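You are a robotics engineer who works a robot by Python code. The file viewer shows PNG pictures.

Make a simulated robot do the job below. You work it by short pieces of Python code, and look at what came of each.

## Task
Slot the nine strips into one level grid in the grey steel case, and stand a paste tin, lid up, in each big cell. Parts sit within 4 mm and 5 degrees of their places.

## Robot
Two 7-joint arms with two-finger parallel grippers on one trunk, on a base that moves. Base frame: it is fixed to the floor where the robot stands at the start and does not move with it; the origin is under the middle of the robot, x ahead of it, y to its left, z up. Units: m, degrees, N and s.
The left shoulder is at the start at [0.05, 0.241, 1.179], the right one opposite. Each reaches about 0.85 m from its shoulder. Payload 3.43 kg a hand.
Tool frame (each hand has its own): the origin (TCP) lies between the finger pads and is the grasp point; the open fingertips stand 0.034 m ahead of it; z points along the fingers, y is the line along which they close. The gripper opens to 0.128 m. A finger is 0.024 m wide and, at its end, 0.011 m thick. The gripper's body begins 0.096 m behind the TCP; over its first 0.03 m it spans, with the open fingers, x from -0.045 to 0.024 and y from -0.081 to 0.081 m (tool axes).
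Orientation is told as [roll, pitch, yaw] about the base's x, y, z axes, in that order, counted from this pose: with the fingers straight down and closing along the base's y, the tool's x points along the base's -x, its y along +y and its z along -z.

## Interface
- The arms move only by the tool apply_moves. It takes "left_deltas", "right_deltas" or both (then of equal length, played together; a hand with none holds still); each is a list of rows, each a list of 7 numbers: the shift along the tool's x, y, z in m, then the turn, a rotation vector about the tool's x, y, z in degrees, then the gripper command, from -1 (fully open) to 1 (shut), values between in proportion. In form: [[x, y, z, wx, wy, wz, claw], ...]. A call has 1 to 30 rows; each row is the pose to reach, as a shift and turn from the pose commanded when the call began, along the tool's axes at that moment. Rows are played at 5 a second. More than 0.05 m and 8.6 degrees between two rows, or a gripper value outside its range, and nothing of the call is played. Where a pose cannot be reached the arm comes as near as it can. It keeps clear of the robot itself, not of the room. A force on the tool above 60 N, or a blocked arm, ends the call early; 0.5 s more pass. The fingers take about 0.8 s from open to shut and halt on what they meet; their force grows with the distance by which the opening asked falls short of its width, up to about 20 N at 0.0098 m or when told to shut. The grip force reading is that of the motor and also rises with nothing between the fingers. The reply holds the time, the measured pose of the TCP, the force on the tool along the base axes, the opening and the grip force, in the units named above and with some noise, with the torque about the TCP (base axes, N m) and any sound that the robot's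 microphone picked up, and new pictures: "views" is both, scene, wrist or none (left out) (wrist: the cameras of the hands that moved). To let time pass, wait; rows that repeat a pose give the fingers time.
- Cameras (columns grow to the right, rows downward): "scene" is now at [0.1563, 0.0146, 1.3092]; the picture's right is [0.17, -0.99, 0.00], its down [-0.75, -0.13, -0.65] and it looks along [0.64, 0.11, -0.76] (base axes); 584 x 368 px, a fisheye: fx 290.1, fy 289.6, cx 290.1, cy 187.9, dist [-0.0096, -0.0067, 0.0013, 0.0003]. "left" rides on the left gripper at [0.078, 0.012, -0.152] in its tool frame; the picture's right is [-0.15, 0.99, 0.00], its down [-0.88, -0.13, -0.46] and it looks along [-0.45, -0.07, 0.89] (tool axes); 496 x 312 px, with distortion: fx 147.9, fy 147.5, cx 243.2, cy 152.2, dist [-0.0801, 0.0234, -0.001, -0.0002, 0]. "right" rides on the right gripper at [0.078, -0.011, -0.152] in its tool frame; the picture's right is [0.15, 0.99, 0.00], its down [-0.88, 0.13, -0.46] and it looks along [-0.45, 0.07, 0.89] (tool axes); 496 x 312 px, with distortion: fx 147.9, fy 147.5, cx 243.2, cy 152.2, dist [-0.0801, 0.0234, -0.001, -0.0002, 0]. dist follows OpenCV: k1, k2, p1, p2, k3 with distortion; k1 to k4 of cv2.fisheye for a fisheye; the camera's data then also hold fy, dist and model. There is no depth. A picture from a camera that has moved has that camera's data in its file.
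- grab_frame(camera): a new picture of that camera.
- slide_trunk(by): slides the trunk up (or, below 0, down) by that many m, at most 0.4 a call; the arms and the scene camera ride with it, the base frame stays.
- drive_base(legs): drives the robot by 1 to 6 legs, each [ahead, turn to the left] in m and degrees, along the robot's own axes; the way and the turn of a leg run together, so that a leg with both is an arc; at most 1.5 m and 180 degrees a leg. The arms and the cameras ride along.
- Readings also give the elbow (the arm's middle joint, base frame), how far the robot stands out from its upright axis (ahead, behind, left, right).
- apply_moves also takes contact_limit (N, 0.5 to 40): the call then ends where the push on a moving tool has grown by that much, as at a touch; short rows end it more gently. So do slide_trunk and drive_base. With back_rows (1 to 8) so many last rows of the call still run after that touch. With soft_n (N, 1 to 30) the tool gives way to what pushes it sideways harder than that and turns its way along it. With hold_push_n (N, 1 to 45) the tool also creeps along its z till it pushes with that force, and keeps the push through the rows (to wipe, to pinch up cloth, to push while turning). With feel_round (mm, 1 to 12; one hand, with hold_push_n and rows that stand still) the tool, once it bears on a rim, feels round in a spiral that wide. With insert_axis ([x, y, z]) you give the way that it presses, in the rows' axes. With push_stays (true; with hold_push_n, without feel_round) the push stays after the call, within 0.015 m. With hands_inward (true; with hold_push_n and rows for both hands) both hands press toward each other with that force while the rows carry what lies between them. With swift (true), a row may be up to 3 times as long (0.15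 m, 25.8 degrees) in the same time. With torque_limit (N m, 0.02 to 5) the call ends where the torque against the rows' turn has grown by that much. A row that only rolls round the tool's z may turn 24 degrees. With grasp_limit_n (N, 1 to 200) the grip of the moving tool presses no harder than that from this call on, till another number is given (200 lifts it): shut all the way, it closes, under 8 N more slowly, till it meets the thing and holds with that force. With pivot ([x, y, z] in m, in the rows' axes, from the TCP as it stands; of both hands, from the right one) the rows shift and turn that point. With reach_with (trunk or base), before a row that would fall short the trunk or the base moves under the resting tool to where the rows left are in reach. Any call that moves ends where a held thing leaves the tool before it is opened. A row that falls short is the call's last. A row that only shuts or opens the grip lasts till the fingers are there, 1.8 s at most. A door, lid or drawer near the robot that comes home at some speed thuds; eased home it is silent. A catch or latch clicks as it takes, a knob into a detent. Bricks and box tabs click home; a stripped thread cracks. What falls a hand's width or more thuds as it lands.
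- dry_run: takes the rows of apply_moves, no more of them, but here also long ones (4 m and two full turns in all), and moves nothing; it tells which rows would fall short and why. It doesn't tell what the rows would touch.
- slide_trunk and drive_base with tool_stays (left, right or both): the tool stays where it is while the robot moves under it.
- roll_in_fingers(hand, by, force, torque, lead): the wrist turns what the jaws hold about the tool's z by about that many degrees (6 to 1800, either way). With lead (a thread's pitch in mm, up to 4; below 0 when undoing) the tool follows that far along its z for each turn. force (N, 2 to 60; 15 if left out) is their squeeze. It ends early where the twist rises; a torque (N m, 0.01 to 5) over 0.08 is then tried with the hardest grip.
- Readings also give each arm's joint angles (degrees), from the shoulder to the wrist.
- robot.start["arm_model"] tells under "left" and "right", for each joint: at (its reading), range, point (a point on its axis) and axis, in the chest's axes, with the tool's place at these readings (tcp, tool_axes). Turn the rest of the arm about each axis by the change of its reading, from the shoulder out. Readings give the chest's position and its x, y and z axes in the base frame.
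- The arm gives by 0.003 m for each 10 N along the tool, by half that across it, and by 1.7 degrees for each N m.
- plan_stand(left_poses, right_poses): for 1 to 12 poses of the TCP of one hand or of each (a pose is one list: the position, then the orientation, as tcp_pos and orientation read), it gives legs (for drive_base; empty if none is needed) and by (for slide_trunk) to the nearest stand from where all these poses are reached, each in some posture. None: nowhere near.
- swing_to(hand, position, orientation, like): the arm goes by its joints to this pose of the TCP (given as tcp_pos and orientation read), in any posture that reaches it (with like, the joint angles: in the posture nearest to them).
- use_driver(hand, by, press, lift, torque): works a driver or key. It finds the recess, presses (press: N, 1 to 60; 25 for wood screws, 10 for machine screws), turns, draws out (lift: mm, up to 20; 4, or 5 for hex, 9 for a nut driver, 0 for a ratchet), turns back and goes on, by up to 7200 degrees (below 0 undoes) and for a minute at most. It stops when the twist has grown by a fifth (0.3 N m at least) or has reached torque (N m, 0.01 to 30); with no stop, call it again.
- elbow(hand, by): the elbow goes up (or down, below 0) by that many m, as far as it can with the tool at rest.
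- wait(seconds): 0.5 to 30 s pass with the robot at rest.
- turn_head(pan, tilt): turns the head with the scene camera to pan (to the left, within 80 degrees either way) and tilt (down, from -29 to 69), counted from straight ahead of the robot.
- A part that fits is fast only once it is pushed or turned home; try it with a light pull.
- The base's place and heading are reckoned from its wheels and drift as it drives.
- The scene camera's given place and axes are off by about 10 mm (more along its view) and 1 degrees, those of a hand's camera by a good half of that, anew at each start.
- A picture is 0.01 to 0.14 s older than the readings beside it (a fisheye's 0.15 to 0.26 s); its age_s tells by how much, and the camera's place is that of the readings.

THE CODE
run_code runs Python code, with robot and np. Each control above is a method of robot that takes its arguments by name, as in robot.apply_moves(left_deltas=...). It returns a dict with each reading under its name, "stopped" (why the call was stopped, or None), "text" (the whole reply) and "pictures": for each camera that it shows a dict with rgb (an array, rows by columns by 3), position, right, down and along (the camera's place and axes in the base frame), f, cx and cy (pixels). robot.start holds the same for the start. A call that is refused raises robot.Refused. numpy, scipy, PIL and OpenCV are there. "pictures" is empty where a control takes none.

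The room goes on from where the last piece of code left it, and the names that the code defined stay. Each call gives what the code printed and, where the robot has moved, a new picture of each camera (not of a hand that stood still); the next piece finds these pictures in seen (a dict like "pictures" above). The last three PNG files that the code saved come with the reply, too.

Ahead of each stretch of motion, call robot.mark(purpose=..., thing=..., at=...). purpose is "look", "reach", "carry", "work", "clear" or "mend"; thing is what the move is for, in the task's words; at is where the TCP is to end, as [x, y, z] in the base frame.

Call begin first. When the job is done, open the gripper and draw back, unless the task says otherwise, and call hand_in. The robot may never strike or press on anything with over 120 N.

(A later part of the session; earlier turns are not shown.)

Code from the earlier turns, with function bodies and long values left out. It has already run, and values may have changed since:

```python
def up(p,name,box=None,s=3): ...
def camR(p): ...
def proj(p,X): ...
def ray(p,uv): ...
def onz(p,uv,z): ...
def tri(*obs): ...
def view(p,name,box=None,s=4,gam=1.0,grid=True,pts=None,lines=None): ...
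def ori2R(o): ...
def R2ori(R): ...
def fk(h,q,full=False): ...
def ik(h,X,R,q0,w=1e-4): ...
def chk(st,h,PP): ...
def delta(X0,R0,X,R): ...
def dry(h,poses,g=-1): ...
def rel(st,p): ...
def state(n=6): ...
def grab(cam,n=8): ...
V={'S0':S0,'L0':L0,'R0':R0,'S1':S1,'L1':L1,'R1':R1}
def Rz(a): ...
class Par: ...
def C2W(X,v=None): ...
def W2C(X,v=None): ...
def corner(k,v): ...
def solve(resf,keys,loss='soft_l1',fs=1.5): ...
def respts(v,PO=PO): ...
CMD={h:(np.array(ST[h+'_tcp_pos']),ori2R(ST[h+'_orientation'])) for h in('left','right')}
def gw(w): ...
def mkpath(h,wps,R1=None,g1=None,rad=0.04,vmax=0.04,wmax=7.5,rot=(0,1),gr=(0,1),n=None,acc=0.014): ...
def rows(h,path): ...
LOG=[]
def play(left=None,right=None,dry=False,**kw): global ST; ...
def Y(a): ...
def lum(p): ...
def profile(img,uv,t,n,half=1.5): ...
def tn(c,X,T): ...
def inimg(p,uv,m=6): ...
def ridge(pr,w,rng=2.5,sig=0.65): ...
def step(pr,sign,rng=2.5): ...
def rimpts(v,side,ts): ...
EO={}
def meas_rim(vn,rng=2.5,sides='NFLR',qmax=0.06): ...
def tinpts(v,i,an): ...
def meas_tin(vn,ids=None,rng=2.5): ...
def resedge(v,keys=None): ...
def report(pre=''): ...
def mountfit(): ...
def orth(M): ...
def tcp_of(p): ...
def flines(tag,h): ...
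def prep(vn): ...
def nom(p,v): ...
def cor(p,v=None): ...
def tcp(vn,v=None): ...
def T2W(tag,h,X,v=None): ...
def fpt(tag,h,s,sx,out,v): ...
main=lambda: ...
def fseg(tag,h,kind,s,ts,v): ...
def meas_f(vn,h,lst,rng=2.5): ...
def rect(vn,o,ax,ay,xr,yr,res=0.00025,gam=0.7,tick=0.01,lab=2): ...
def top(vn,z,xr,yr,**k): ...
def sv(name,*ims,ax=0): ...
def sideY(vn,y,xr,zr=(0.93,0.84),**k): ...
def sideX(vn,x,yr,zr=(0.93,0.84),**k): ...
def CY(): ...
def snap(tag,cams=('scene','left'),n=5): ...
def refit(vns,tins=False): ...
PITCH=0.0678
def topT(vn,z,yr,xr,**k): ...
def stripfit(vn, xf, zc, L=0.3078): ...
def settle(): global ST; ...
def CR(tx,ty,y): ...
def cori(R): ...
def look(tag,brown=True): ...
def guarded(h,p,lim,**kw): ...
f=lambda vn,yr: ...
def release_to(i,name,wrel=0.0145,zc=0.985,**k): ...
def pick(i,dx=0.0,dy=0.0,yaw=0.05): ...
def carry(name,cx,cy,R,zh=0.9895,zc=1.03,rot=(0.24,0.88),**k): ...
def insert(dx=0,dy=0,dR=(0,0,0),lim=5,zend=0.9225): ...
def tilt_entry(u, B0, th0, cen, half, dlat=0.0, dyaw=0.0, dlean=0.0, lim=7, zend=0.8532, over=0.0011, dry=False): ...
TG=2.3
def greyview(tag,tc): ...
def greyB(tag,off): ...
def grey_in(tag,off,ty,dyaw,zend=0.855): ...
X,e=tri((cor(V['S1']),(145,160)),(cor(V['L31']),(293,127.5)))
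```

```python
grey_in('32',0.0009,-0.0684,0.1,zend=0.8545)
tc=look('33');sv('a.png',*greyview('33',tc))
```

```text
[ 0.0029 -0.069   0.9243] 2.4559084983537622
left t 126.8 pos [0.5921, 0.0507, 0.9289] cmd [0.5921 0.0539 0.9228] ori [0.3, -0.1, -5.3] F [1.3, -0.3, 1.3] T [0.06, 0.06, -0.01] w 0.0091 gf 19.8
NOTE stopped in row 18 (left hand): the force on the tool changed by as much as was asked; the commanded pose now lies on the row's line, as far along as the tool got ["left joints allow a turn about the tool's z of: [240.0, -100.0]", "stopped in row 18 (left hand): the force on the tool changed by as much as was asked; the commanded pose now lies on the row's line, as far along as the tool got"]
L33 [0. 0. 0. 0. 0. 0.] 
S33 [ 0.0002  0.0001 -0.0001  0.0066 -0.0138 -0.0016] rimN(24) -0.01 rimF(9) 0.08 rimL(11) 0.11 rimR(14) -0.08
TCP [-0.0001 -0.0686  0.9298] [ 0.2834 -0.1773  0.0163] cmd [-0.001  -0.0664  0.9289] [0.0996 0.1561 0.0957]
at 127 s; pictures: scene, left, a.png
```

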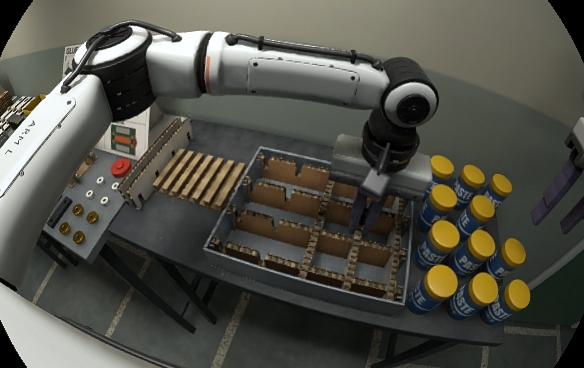

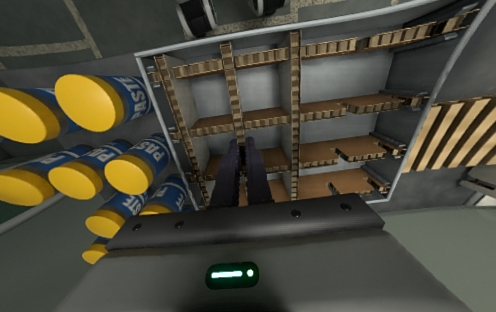

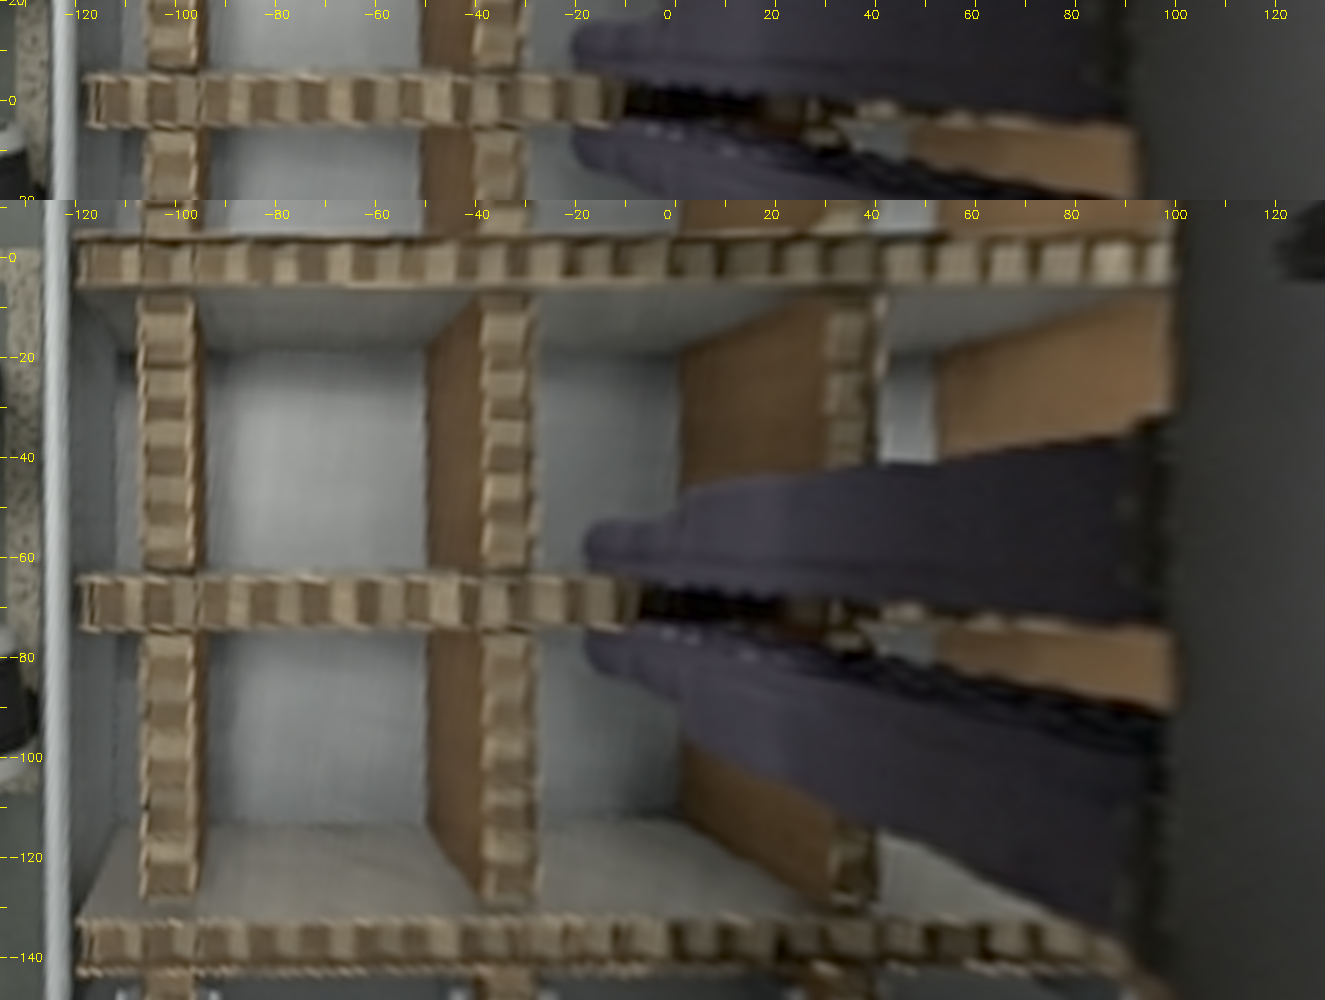

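```python
view(V['S33'],'a.png',(320,160,420,300),10,0.7)
view(V['S31'],'b.png',(320,160,420,300),10,0.7)
snap('33',('right',));view(V['R33'],'c.png',(330,50,440,200),8,0.7)
print(LOG[-1]['left_joint angles'],LOG[-2]['left_joint angles'])
```

```text
[93.7, 3.0, -97.4, 85.0, 94.1, -83.3, 74.7] [100.5, 3.9, -93.8, 86.9, 98.2, -86.9, 75.8]
at 127 s; pictures: a.png, b.png, c.png
```

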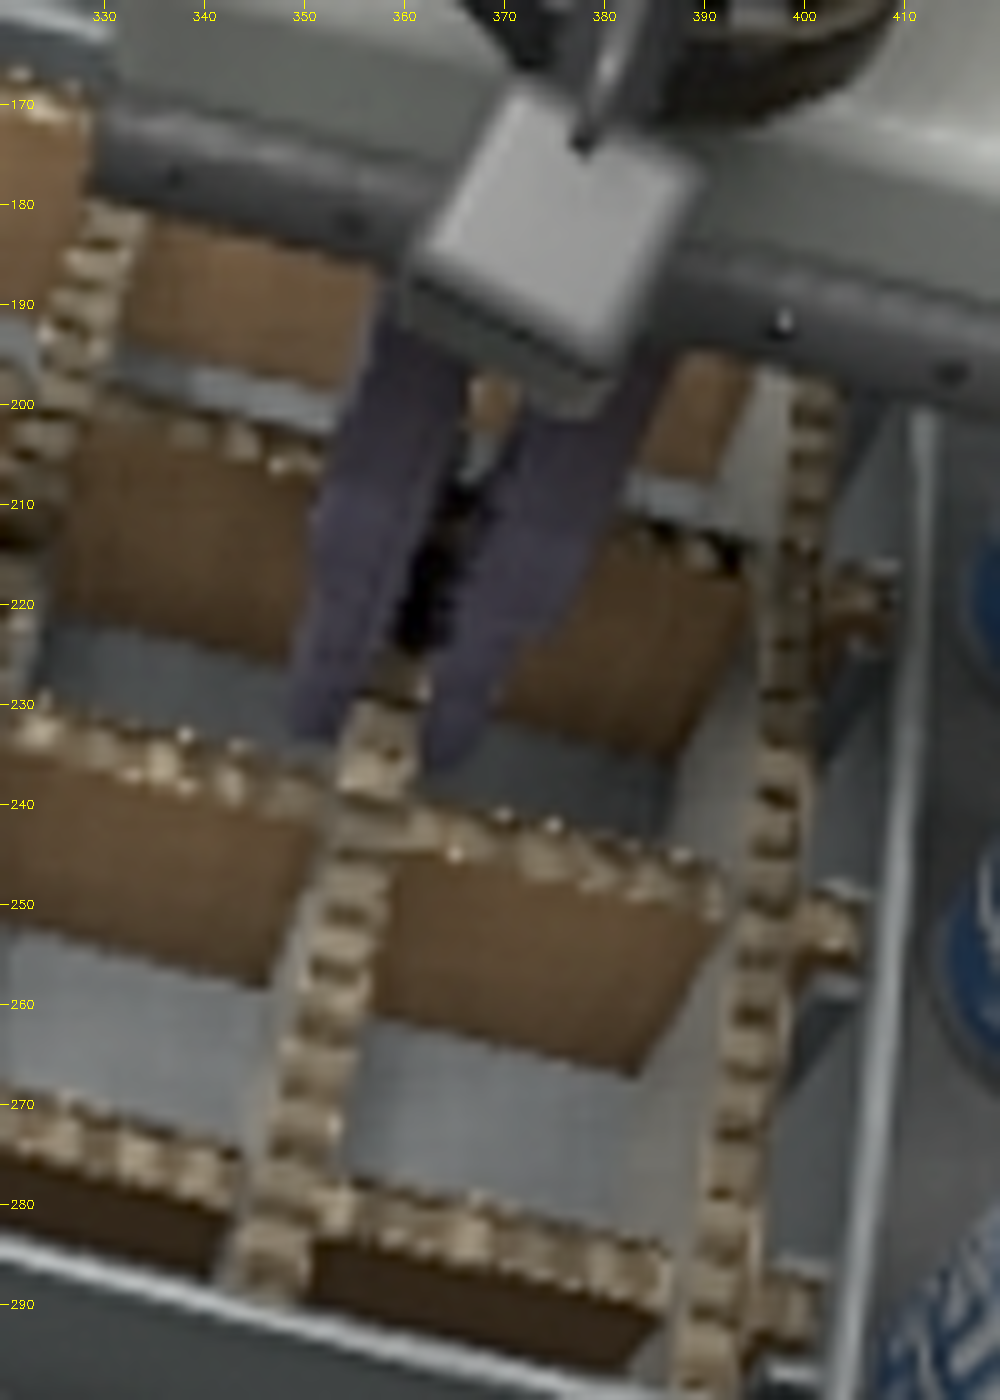

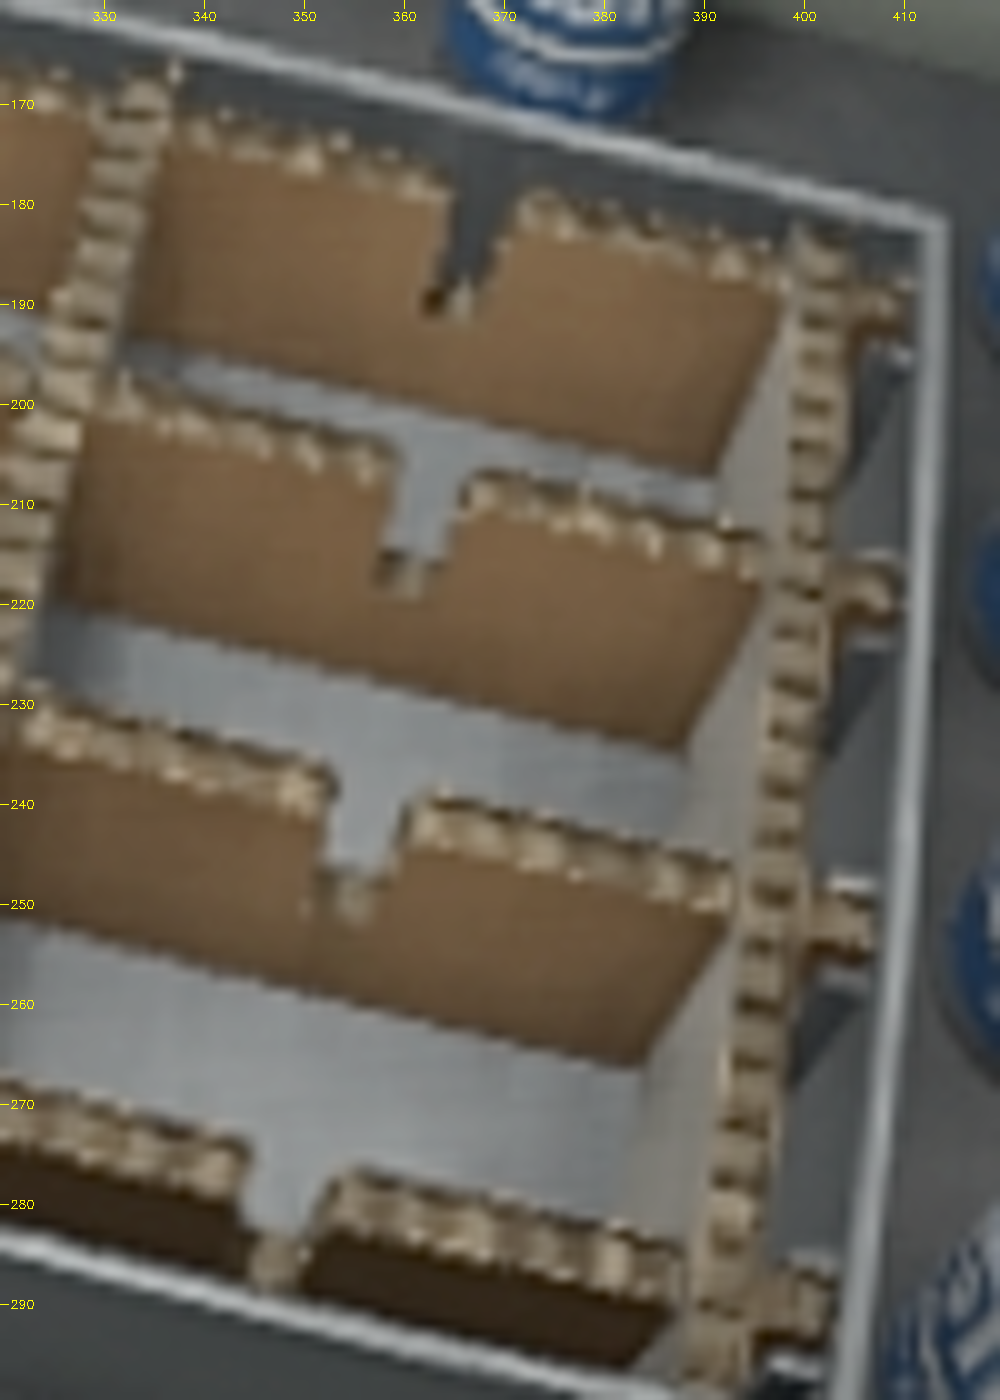

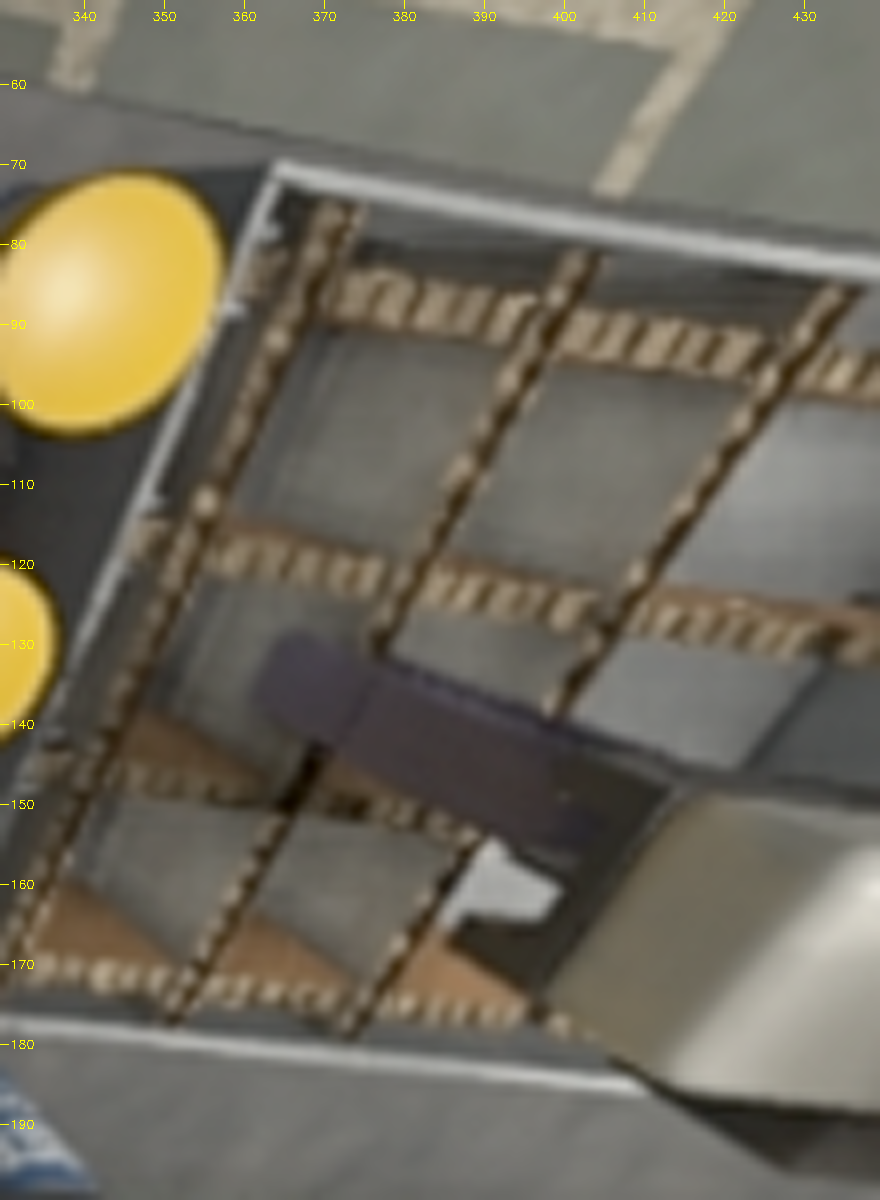

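```python
X,R=CMD['left'];c=W2C(X)
robot.mark(purpose="work",thing="third grey strip",at=[float(X[0]),float(X[1]),0.923])
guarded('left',[(C2W([c[0]+0.0005,c[1]-0.0003,z]),R,1.) for z in (0.927,0.9245,0.9225,0.921,0.9205)],11)
snap('34',('scene','left','right'));meas_rim('R34');meas_tin('R34');ks=[k for k in EO if k[0]=='R34'];solve(lambda v:resedge(v,ks),['nR34'],fs=1.)
sv('a.png',top('R33',0.914,(-0.135,0.135),(0.03,-0.16),res=.0003),top('R34',0.914,(-0.135,0.135),(0.03,-0.16),res=.0003))
```

```text
left t 128.0 pos [0.5922, 0.0511, 0.9288] cmd [0.5925 0.0536 0.9205] ori [-0.1, -0.2, -5.2] F [-0.1, 0.3, 1.8] T [0.01, -0.03, -0.01] w 0.0091 gf 20.1
NOTE stopped in row 4 (left hand): the force on the tool changed by as much as was asked; the commanded pose now lies on the row's line, as far along as the tool got ["left joints allow a turn about the tool's z of: [240.0, -100.0]", "stopped in row 4 (left hand): the force on the tool changed by as much as was asked; the commanded pose now lies on the row's line, as far along as the tool got"]
at 128 s; pictures: scene, a.png
```

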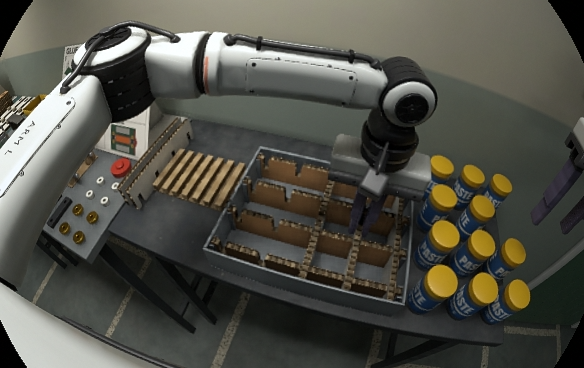

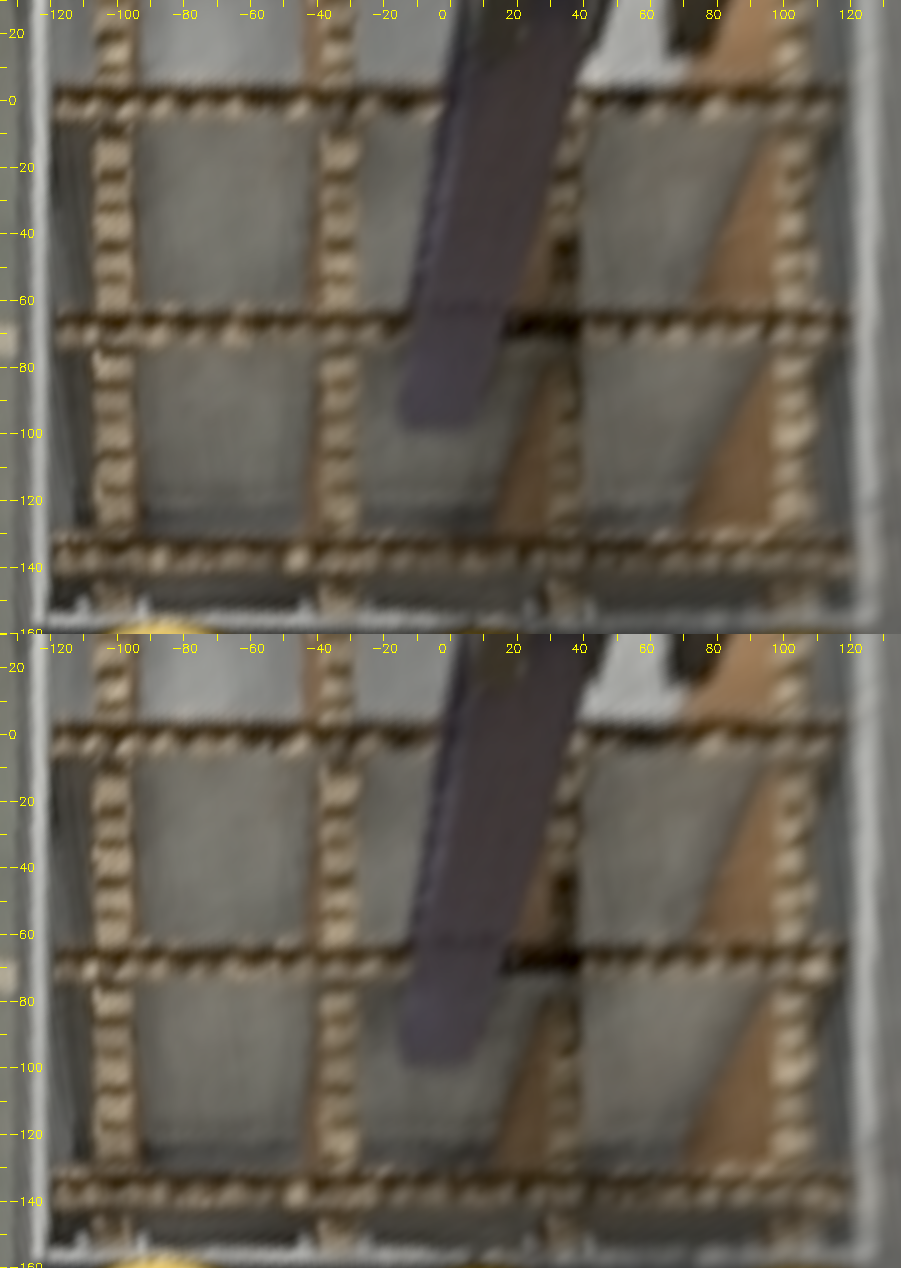

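```python
f=lambda vn,x,y:sideX(vn,x,(y+0.03,y-0.03),(1.0,0.89),res=.00015,tick=.005)
sv('a.png',f('S26',-0.1175,-0.001),f('S29',-0.118,-0.136),f('S32',-0.1175,-0.069),ax=1)
sv('b.png',*[greyview(t,W2C(tcp('L'+t)[0]))[0] for t in('26','27','29','30','32','33','34')])
sv('c.png',top('S28',0.872,(-0.09,0.19),(0.42,0.15),res=.0004),top('S34',0.872,(-0.09,0.19),(0.42,0.15),res=.0004),ax=1)
```

```text
at 128 s; pictures: a.png, b.png, c.png
```

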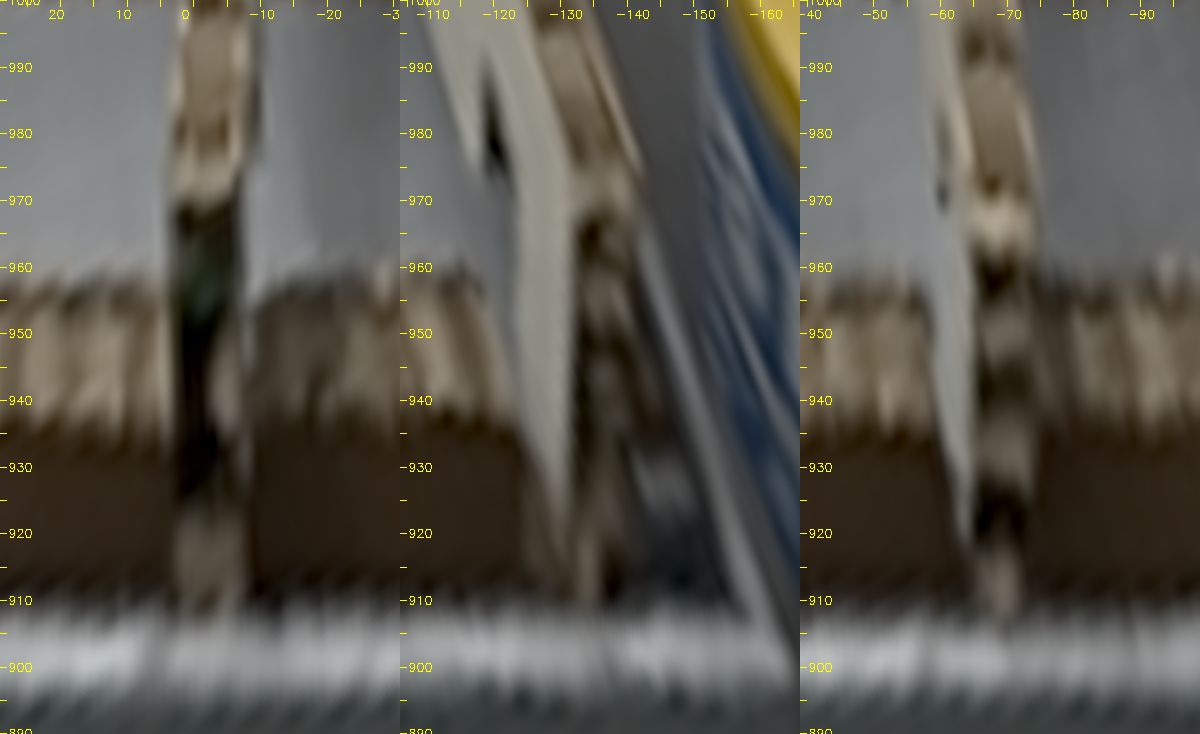

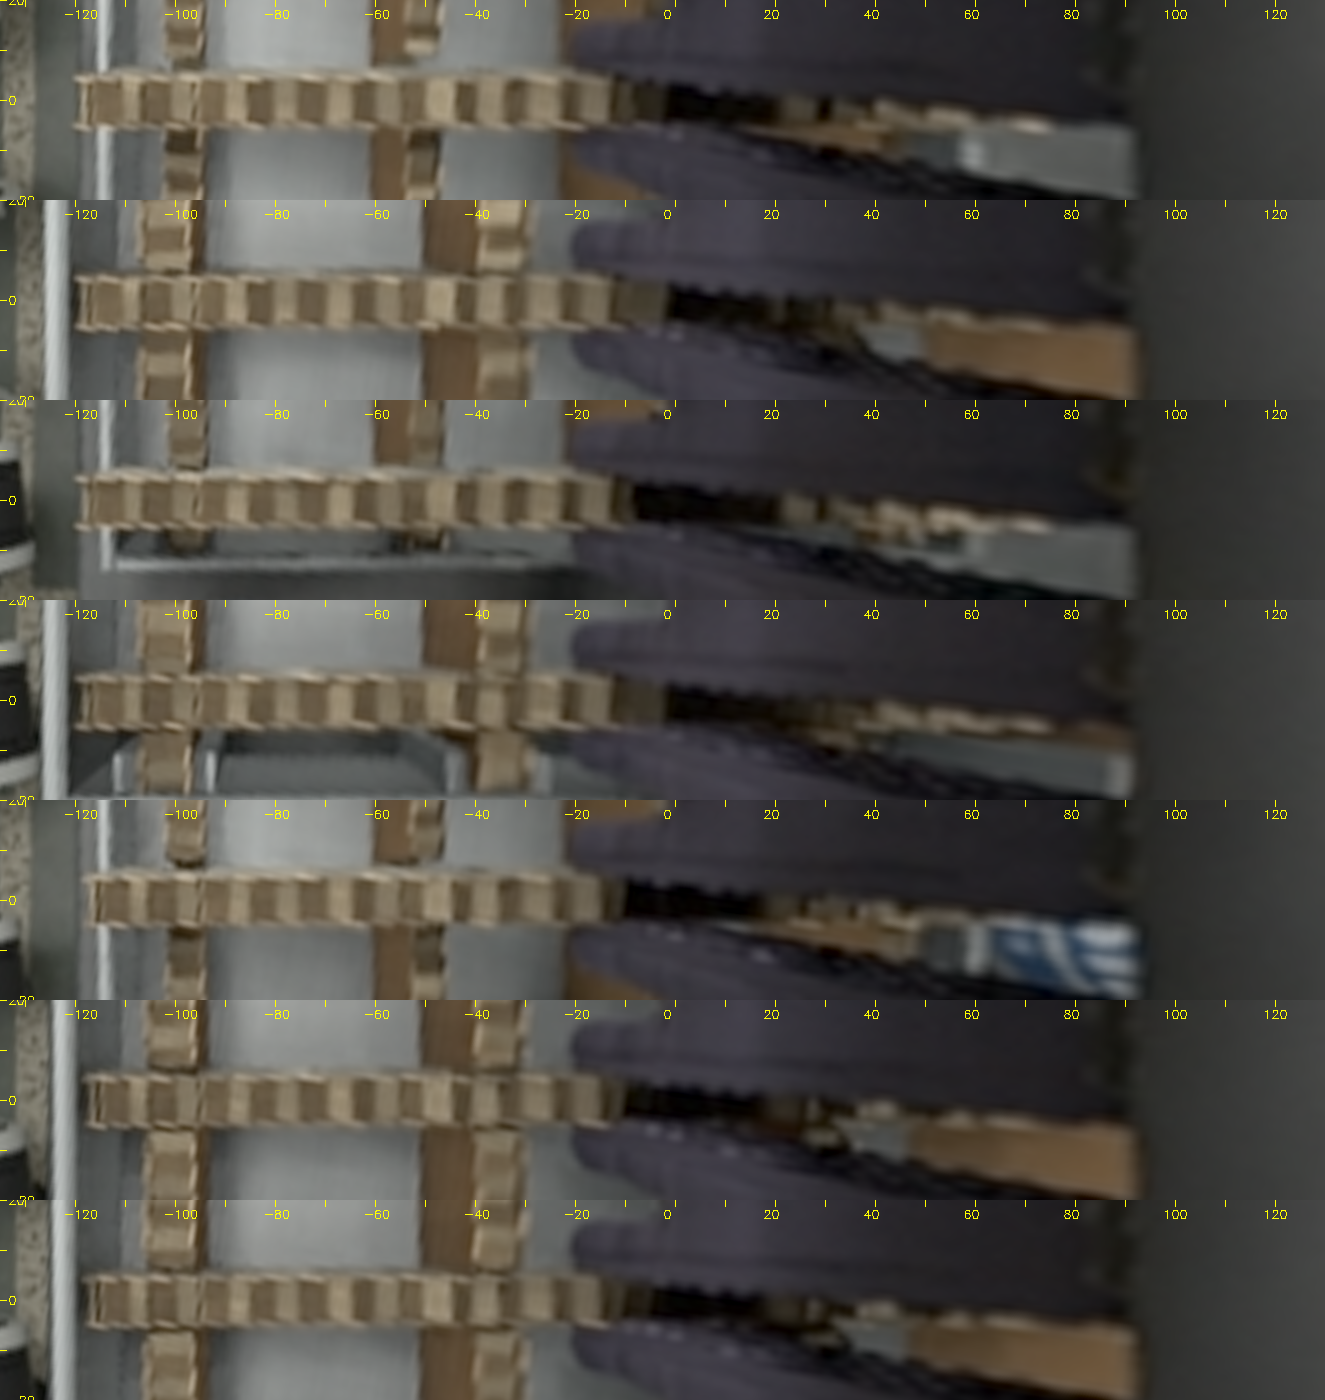

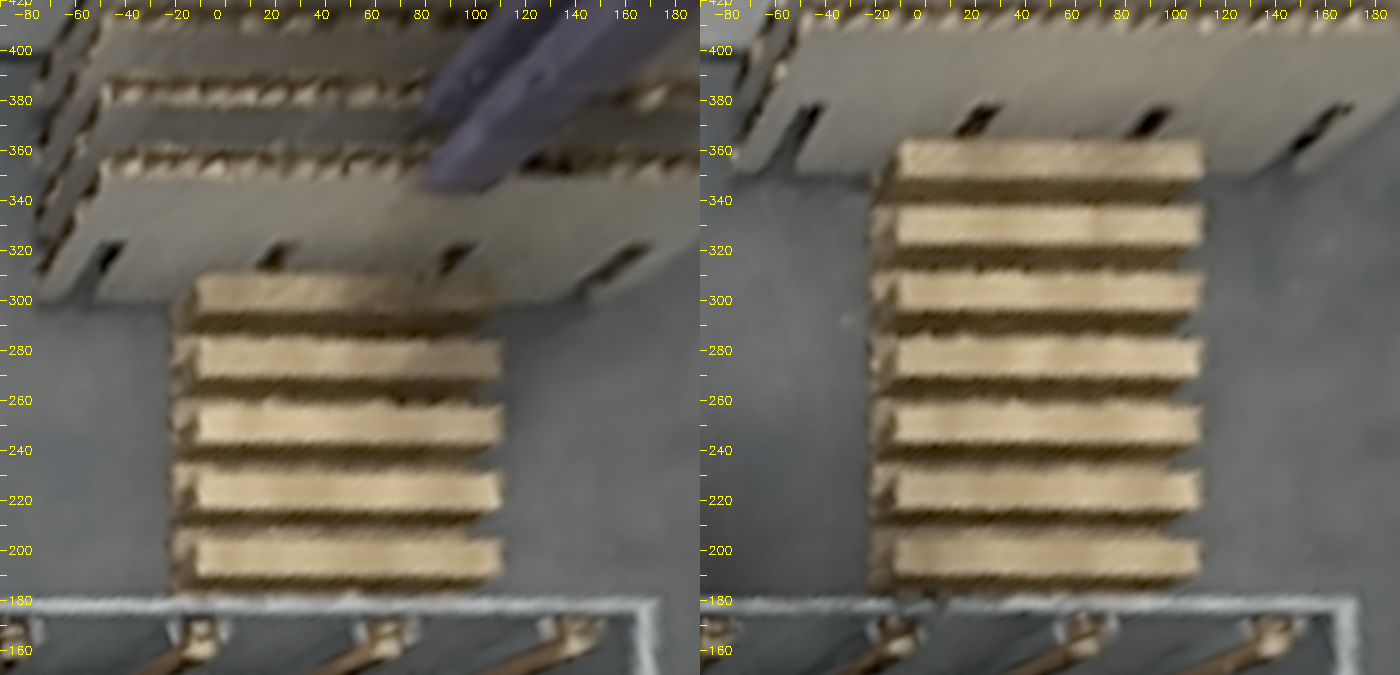

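```python
release_to(7,("third grey strip","fourth grey strip"),wrel=0.0155,zc=0.98)
tc=look('35')
sv('a.png',top('L35',0.916,(-0.13,0.15),(0.42,0.34),res=.0002))
view(V['S35'],'b.png',(300,150,430,310),7,0.7)
```

```text
left t 128.8 pos [0.5924, 0.0508, 0.9285] cmd [0.5925 0.0536 0.9288] ori [0.0, 0.1, -5.2] F [0.5, -0.4, -0.3] T [0.01, -0.01, 0.03] w 0.0149 gf 0.0
NOTE None ["left joints allow a turn about the tool's z of: [240.0, -100.0]"]
17 every row is in reach
left t 132.6 pos [0.6827, 0.4856, 0.9566] cmd [0.682  0.4848 0.955 ] ori [-0.1, 0.2, -5.2] F [0.1, -0.5, 0.2] T [0.0, 0.0, 0.02] w 0.0149 gf 0.1
NOTE None ["left joints allow a turn about the tool's z of: [190.0, -150.0]"]
L35 [-0.0001  0.0005 -0.0007  0.1412  0.0211 -0.0342] rimF(18) 0.01 rimL(23) -0.07
S35 [ 0.0001  0.     -0.      0.011  -0.021  -0.0083] rimN(24) -0.01 rimF(23) -0.00 rimL(8) 0.00 rimR(15) -0.00
TCP [0.0494 0.3719 0.9559] [0.1273 0.2169 0.0206] cmd [0.0488 0.371  0.955 ] [ 0.1  -0.05  0.05]
at 133 s; pictures: scene, left, a.png, b.png
```

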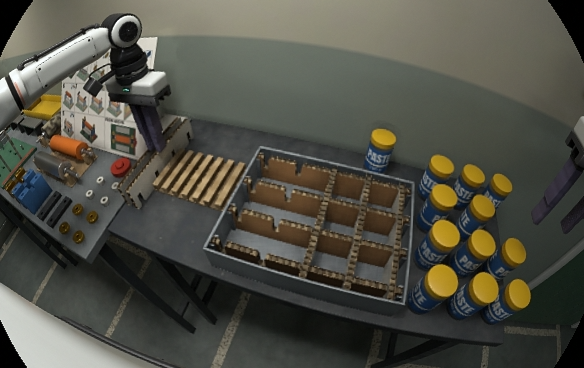

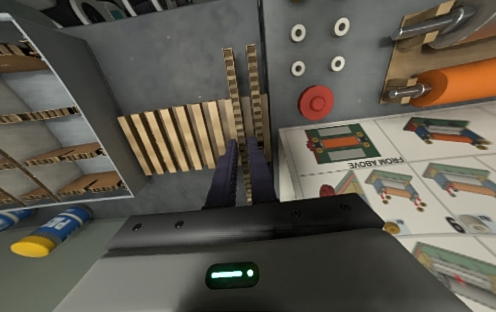

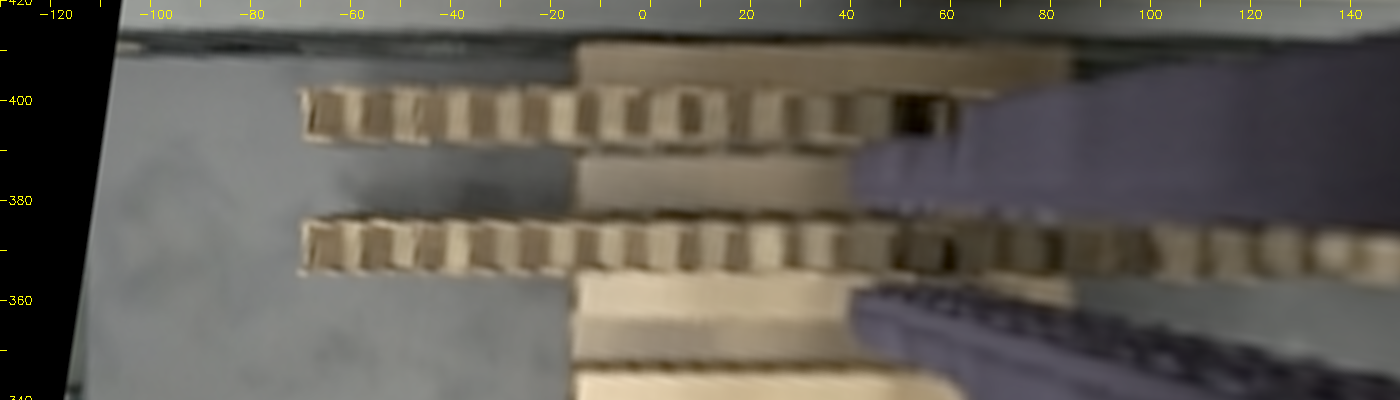

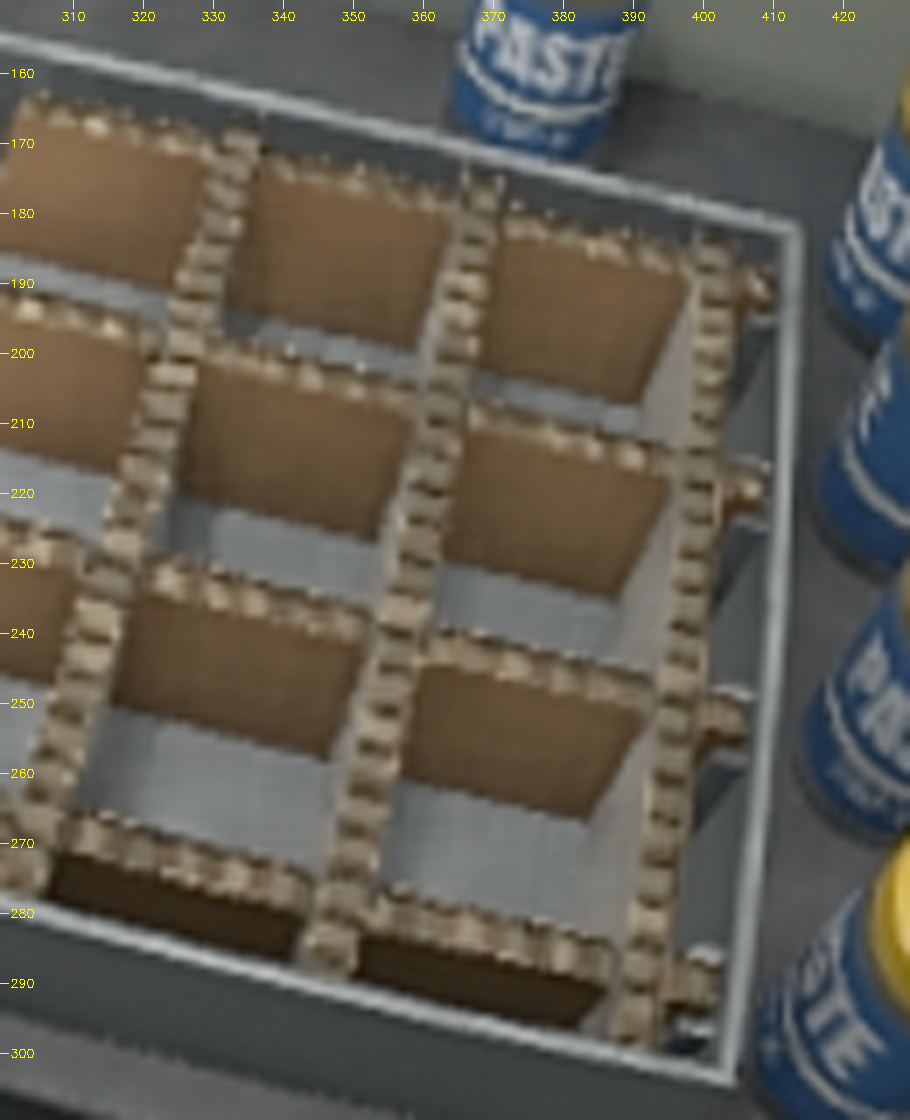

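```python
if pick(7,dx=0.0,dy=-0.0005) and carry("fourth grey strip",-0.0010,PITCH+0.0006,CR(0.1,-TG,0.0),zh=0.993,rot=(0.3,0.8)):
    tc=look('36');sv('a.png',greyview('26',W2C(tcp('L26')[0]))[0],*greyview('36',tc),sideY('S36',tc[1]-0.0052,(-0.135,0.13),(0.99,0.90),res=.0002))
```

```text
left t 134.3 pos [0.6819, 0.4847, 0.9275] cmd [0.682  0.4843 0.926 ] ori [0.0, 0.2, -5.2] F [-0.3, -0.6, 0.1] T [-0.02, -0.03, -0.02] w 0.0149 gf 0.0
NOTE None ["left joints allow a turn about the tool's z of: [190.0, -150.0]"]
left t 135.1 pos [0.682, 0.4837, 0.9266] cmd [0.682  0.4843 0.926 ] ori [0.0, 0.2, -5.2] F [0.6, 0.5, -0.7] T [-0.02, 0.02, 0.02] w 0.0092 gf 19.9
NOTE None ["left joints allow a turn about the tool's z of: [190.0, -150.0]"]
grip at [0.0489 0.3699 0.9266] [-0.0004  0.2     0.1003]
19 every row is in reach
left t 139.0 pos [0.6046, 0.1875, 0.9939] cmd [0.6045 0.1881 0.993 ] ori [-0.1, -2.2, -5.5] F [0.3, 0.3, 0.3] T [-0.01, 0.0, 0.01] w 0.0091 gf 19.7
NOTE None ["left joints allow a turn about the tool's z of: [240.0, -100.0]"]
L36 [ 0.0003 -0.0002 -0.0005  0.0092  0.0075 -0.0419] rimN(11) -0.11 rimF(17) 0.09 rimL(7) 0.20 rimR(9) -0.00
S36 [ 0.0001  0.     -0.0001 -0.0024 -0.021  -0.0104] rimN(24) -0.00 rimF(17) -0.01 rimL(14) 0.01 rimR(17) 0.01
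TCP [-0.0007  0.0674  0.9938] [-0.0277 -2.2232 -0.2676] cmd [-0.001   0.0684  0.993 ] [ 0.1 -2.3  0. ]
at 139 s; pictures: scene, left, a.png
```

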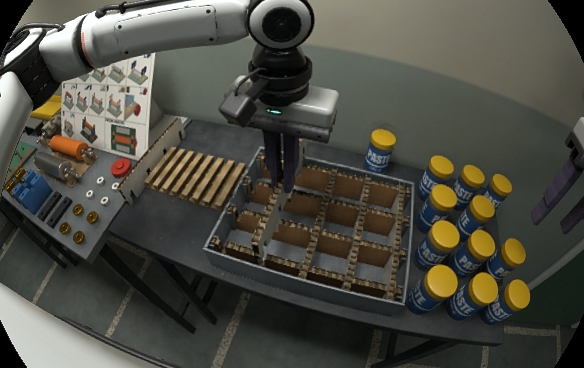

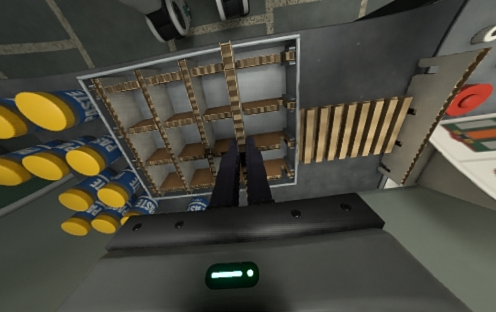

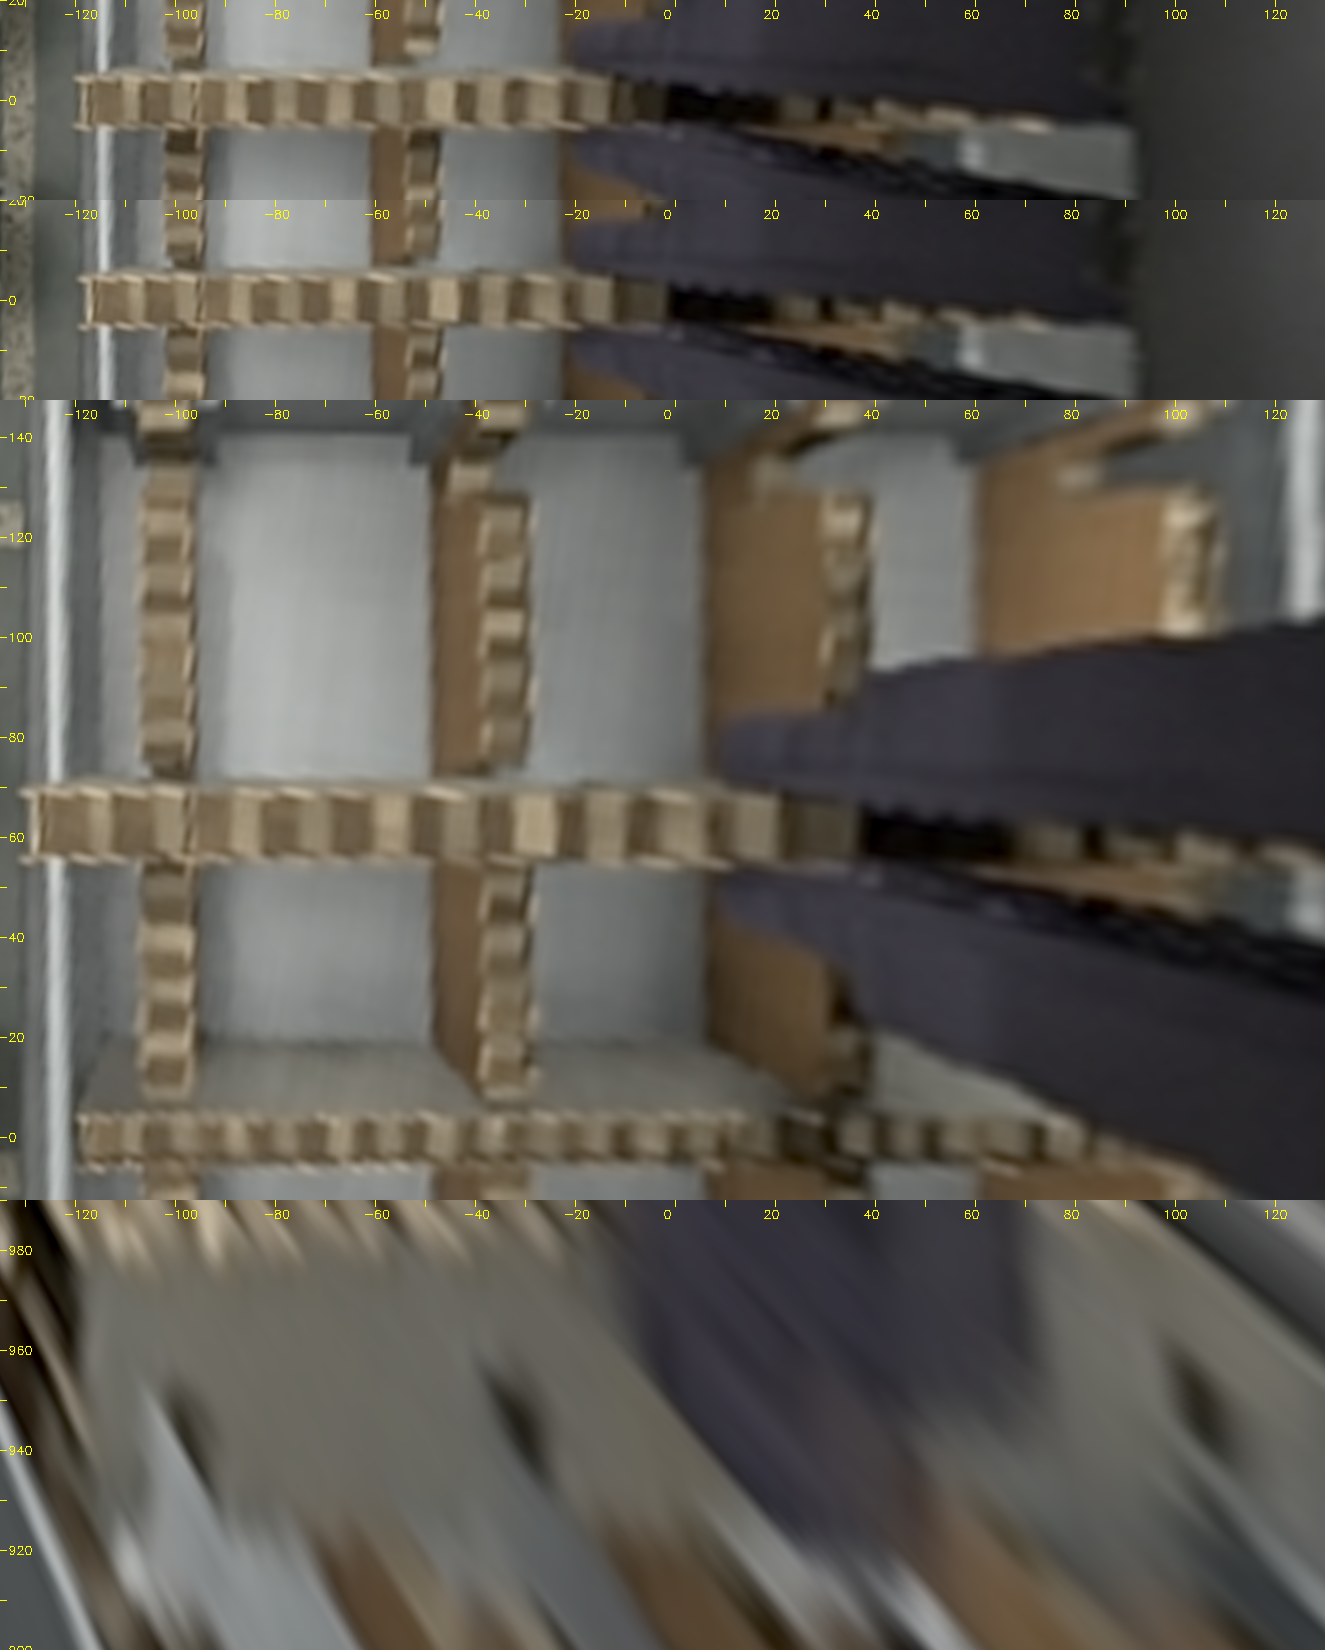

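```python
grey_in('36',0.0002,0.0672,0.2,zend=0.8545)
tc=look('37');sv('a.png',*greyview('37',tc))
```

```text
[0.0022 0.0671 0.9263] 2.2232365140067434
left t 143.5 pos [0.6048, 0.1863, 0.9248] cmd [0.6049 0.1882 0.9212] ori [0.0, 0.2, -5.0] F [0.1, 0.3, 0.0] T [-0.04, -0.02, -0.02] w 0.0091 gf 20.1
NOTE stopped in row 18 (left hand): the force on the tool changed by as much as was asked; the commanded pose now lies on the row's line, as far along as the tool got ["left joints allow a turn about the tool's z of: [230.0, -100.0]", "stopped in row 18 (left hand): the force on the tool changed by as much as was asked; the commanded pose now lies on the row's line, as far along as the tool got"]
L37 [0. 0. 0. 0. 0. 0.] 
S37 [ 0.0002 -0.     -0.0001 -0.0063 -0.0079 -0.0135] rimN(24) -0.01 rimF(12) 0.09 rimL(3) 0.37 rimR(17) -0.01
TCP [-0.0005  0.067   0.9247] [0.0215 0.1563 0.2732] cmd [-0.0006  0.0685  0.9248] [ 0.1002 -0.0764  0.1961]
at 143 s; pictures: scene, left, a.png
```

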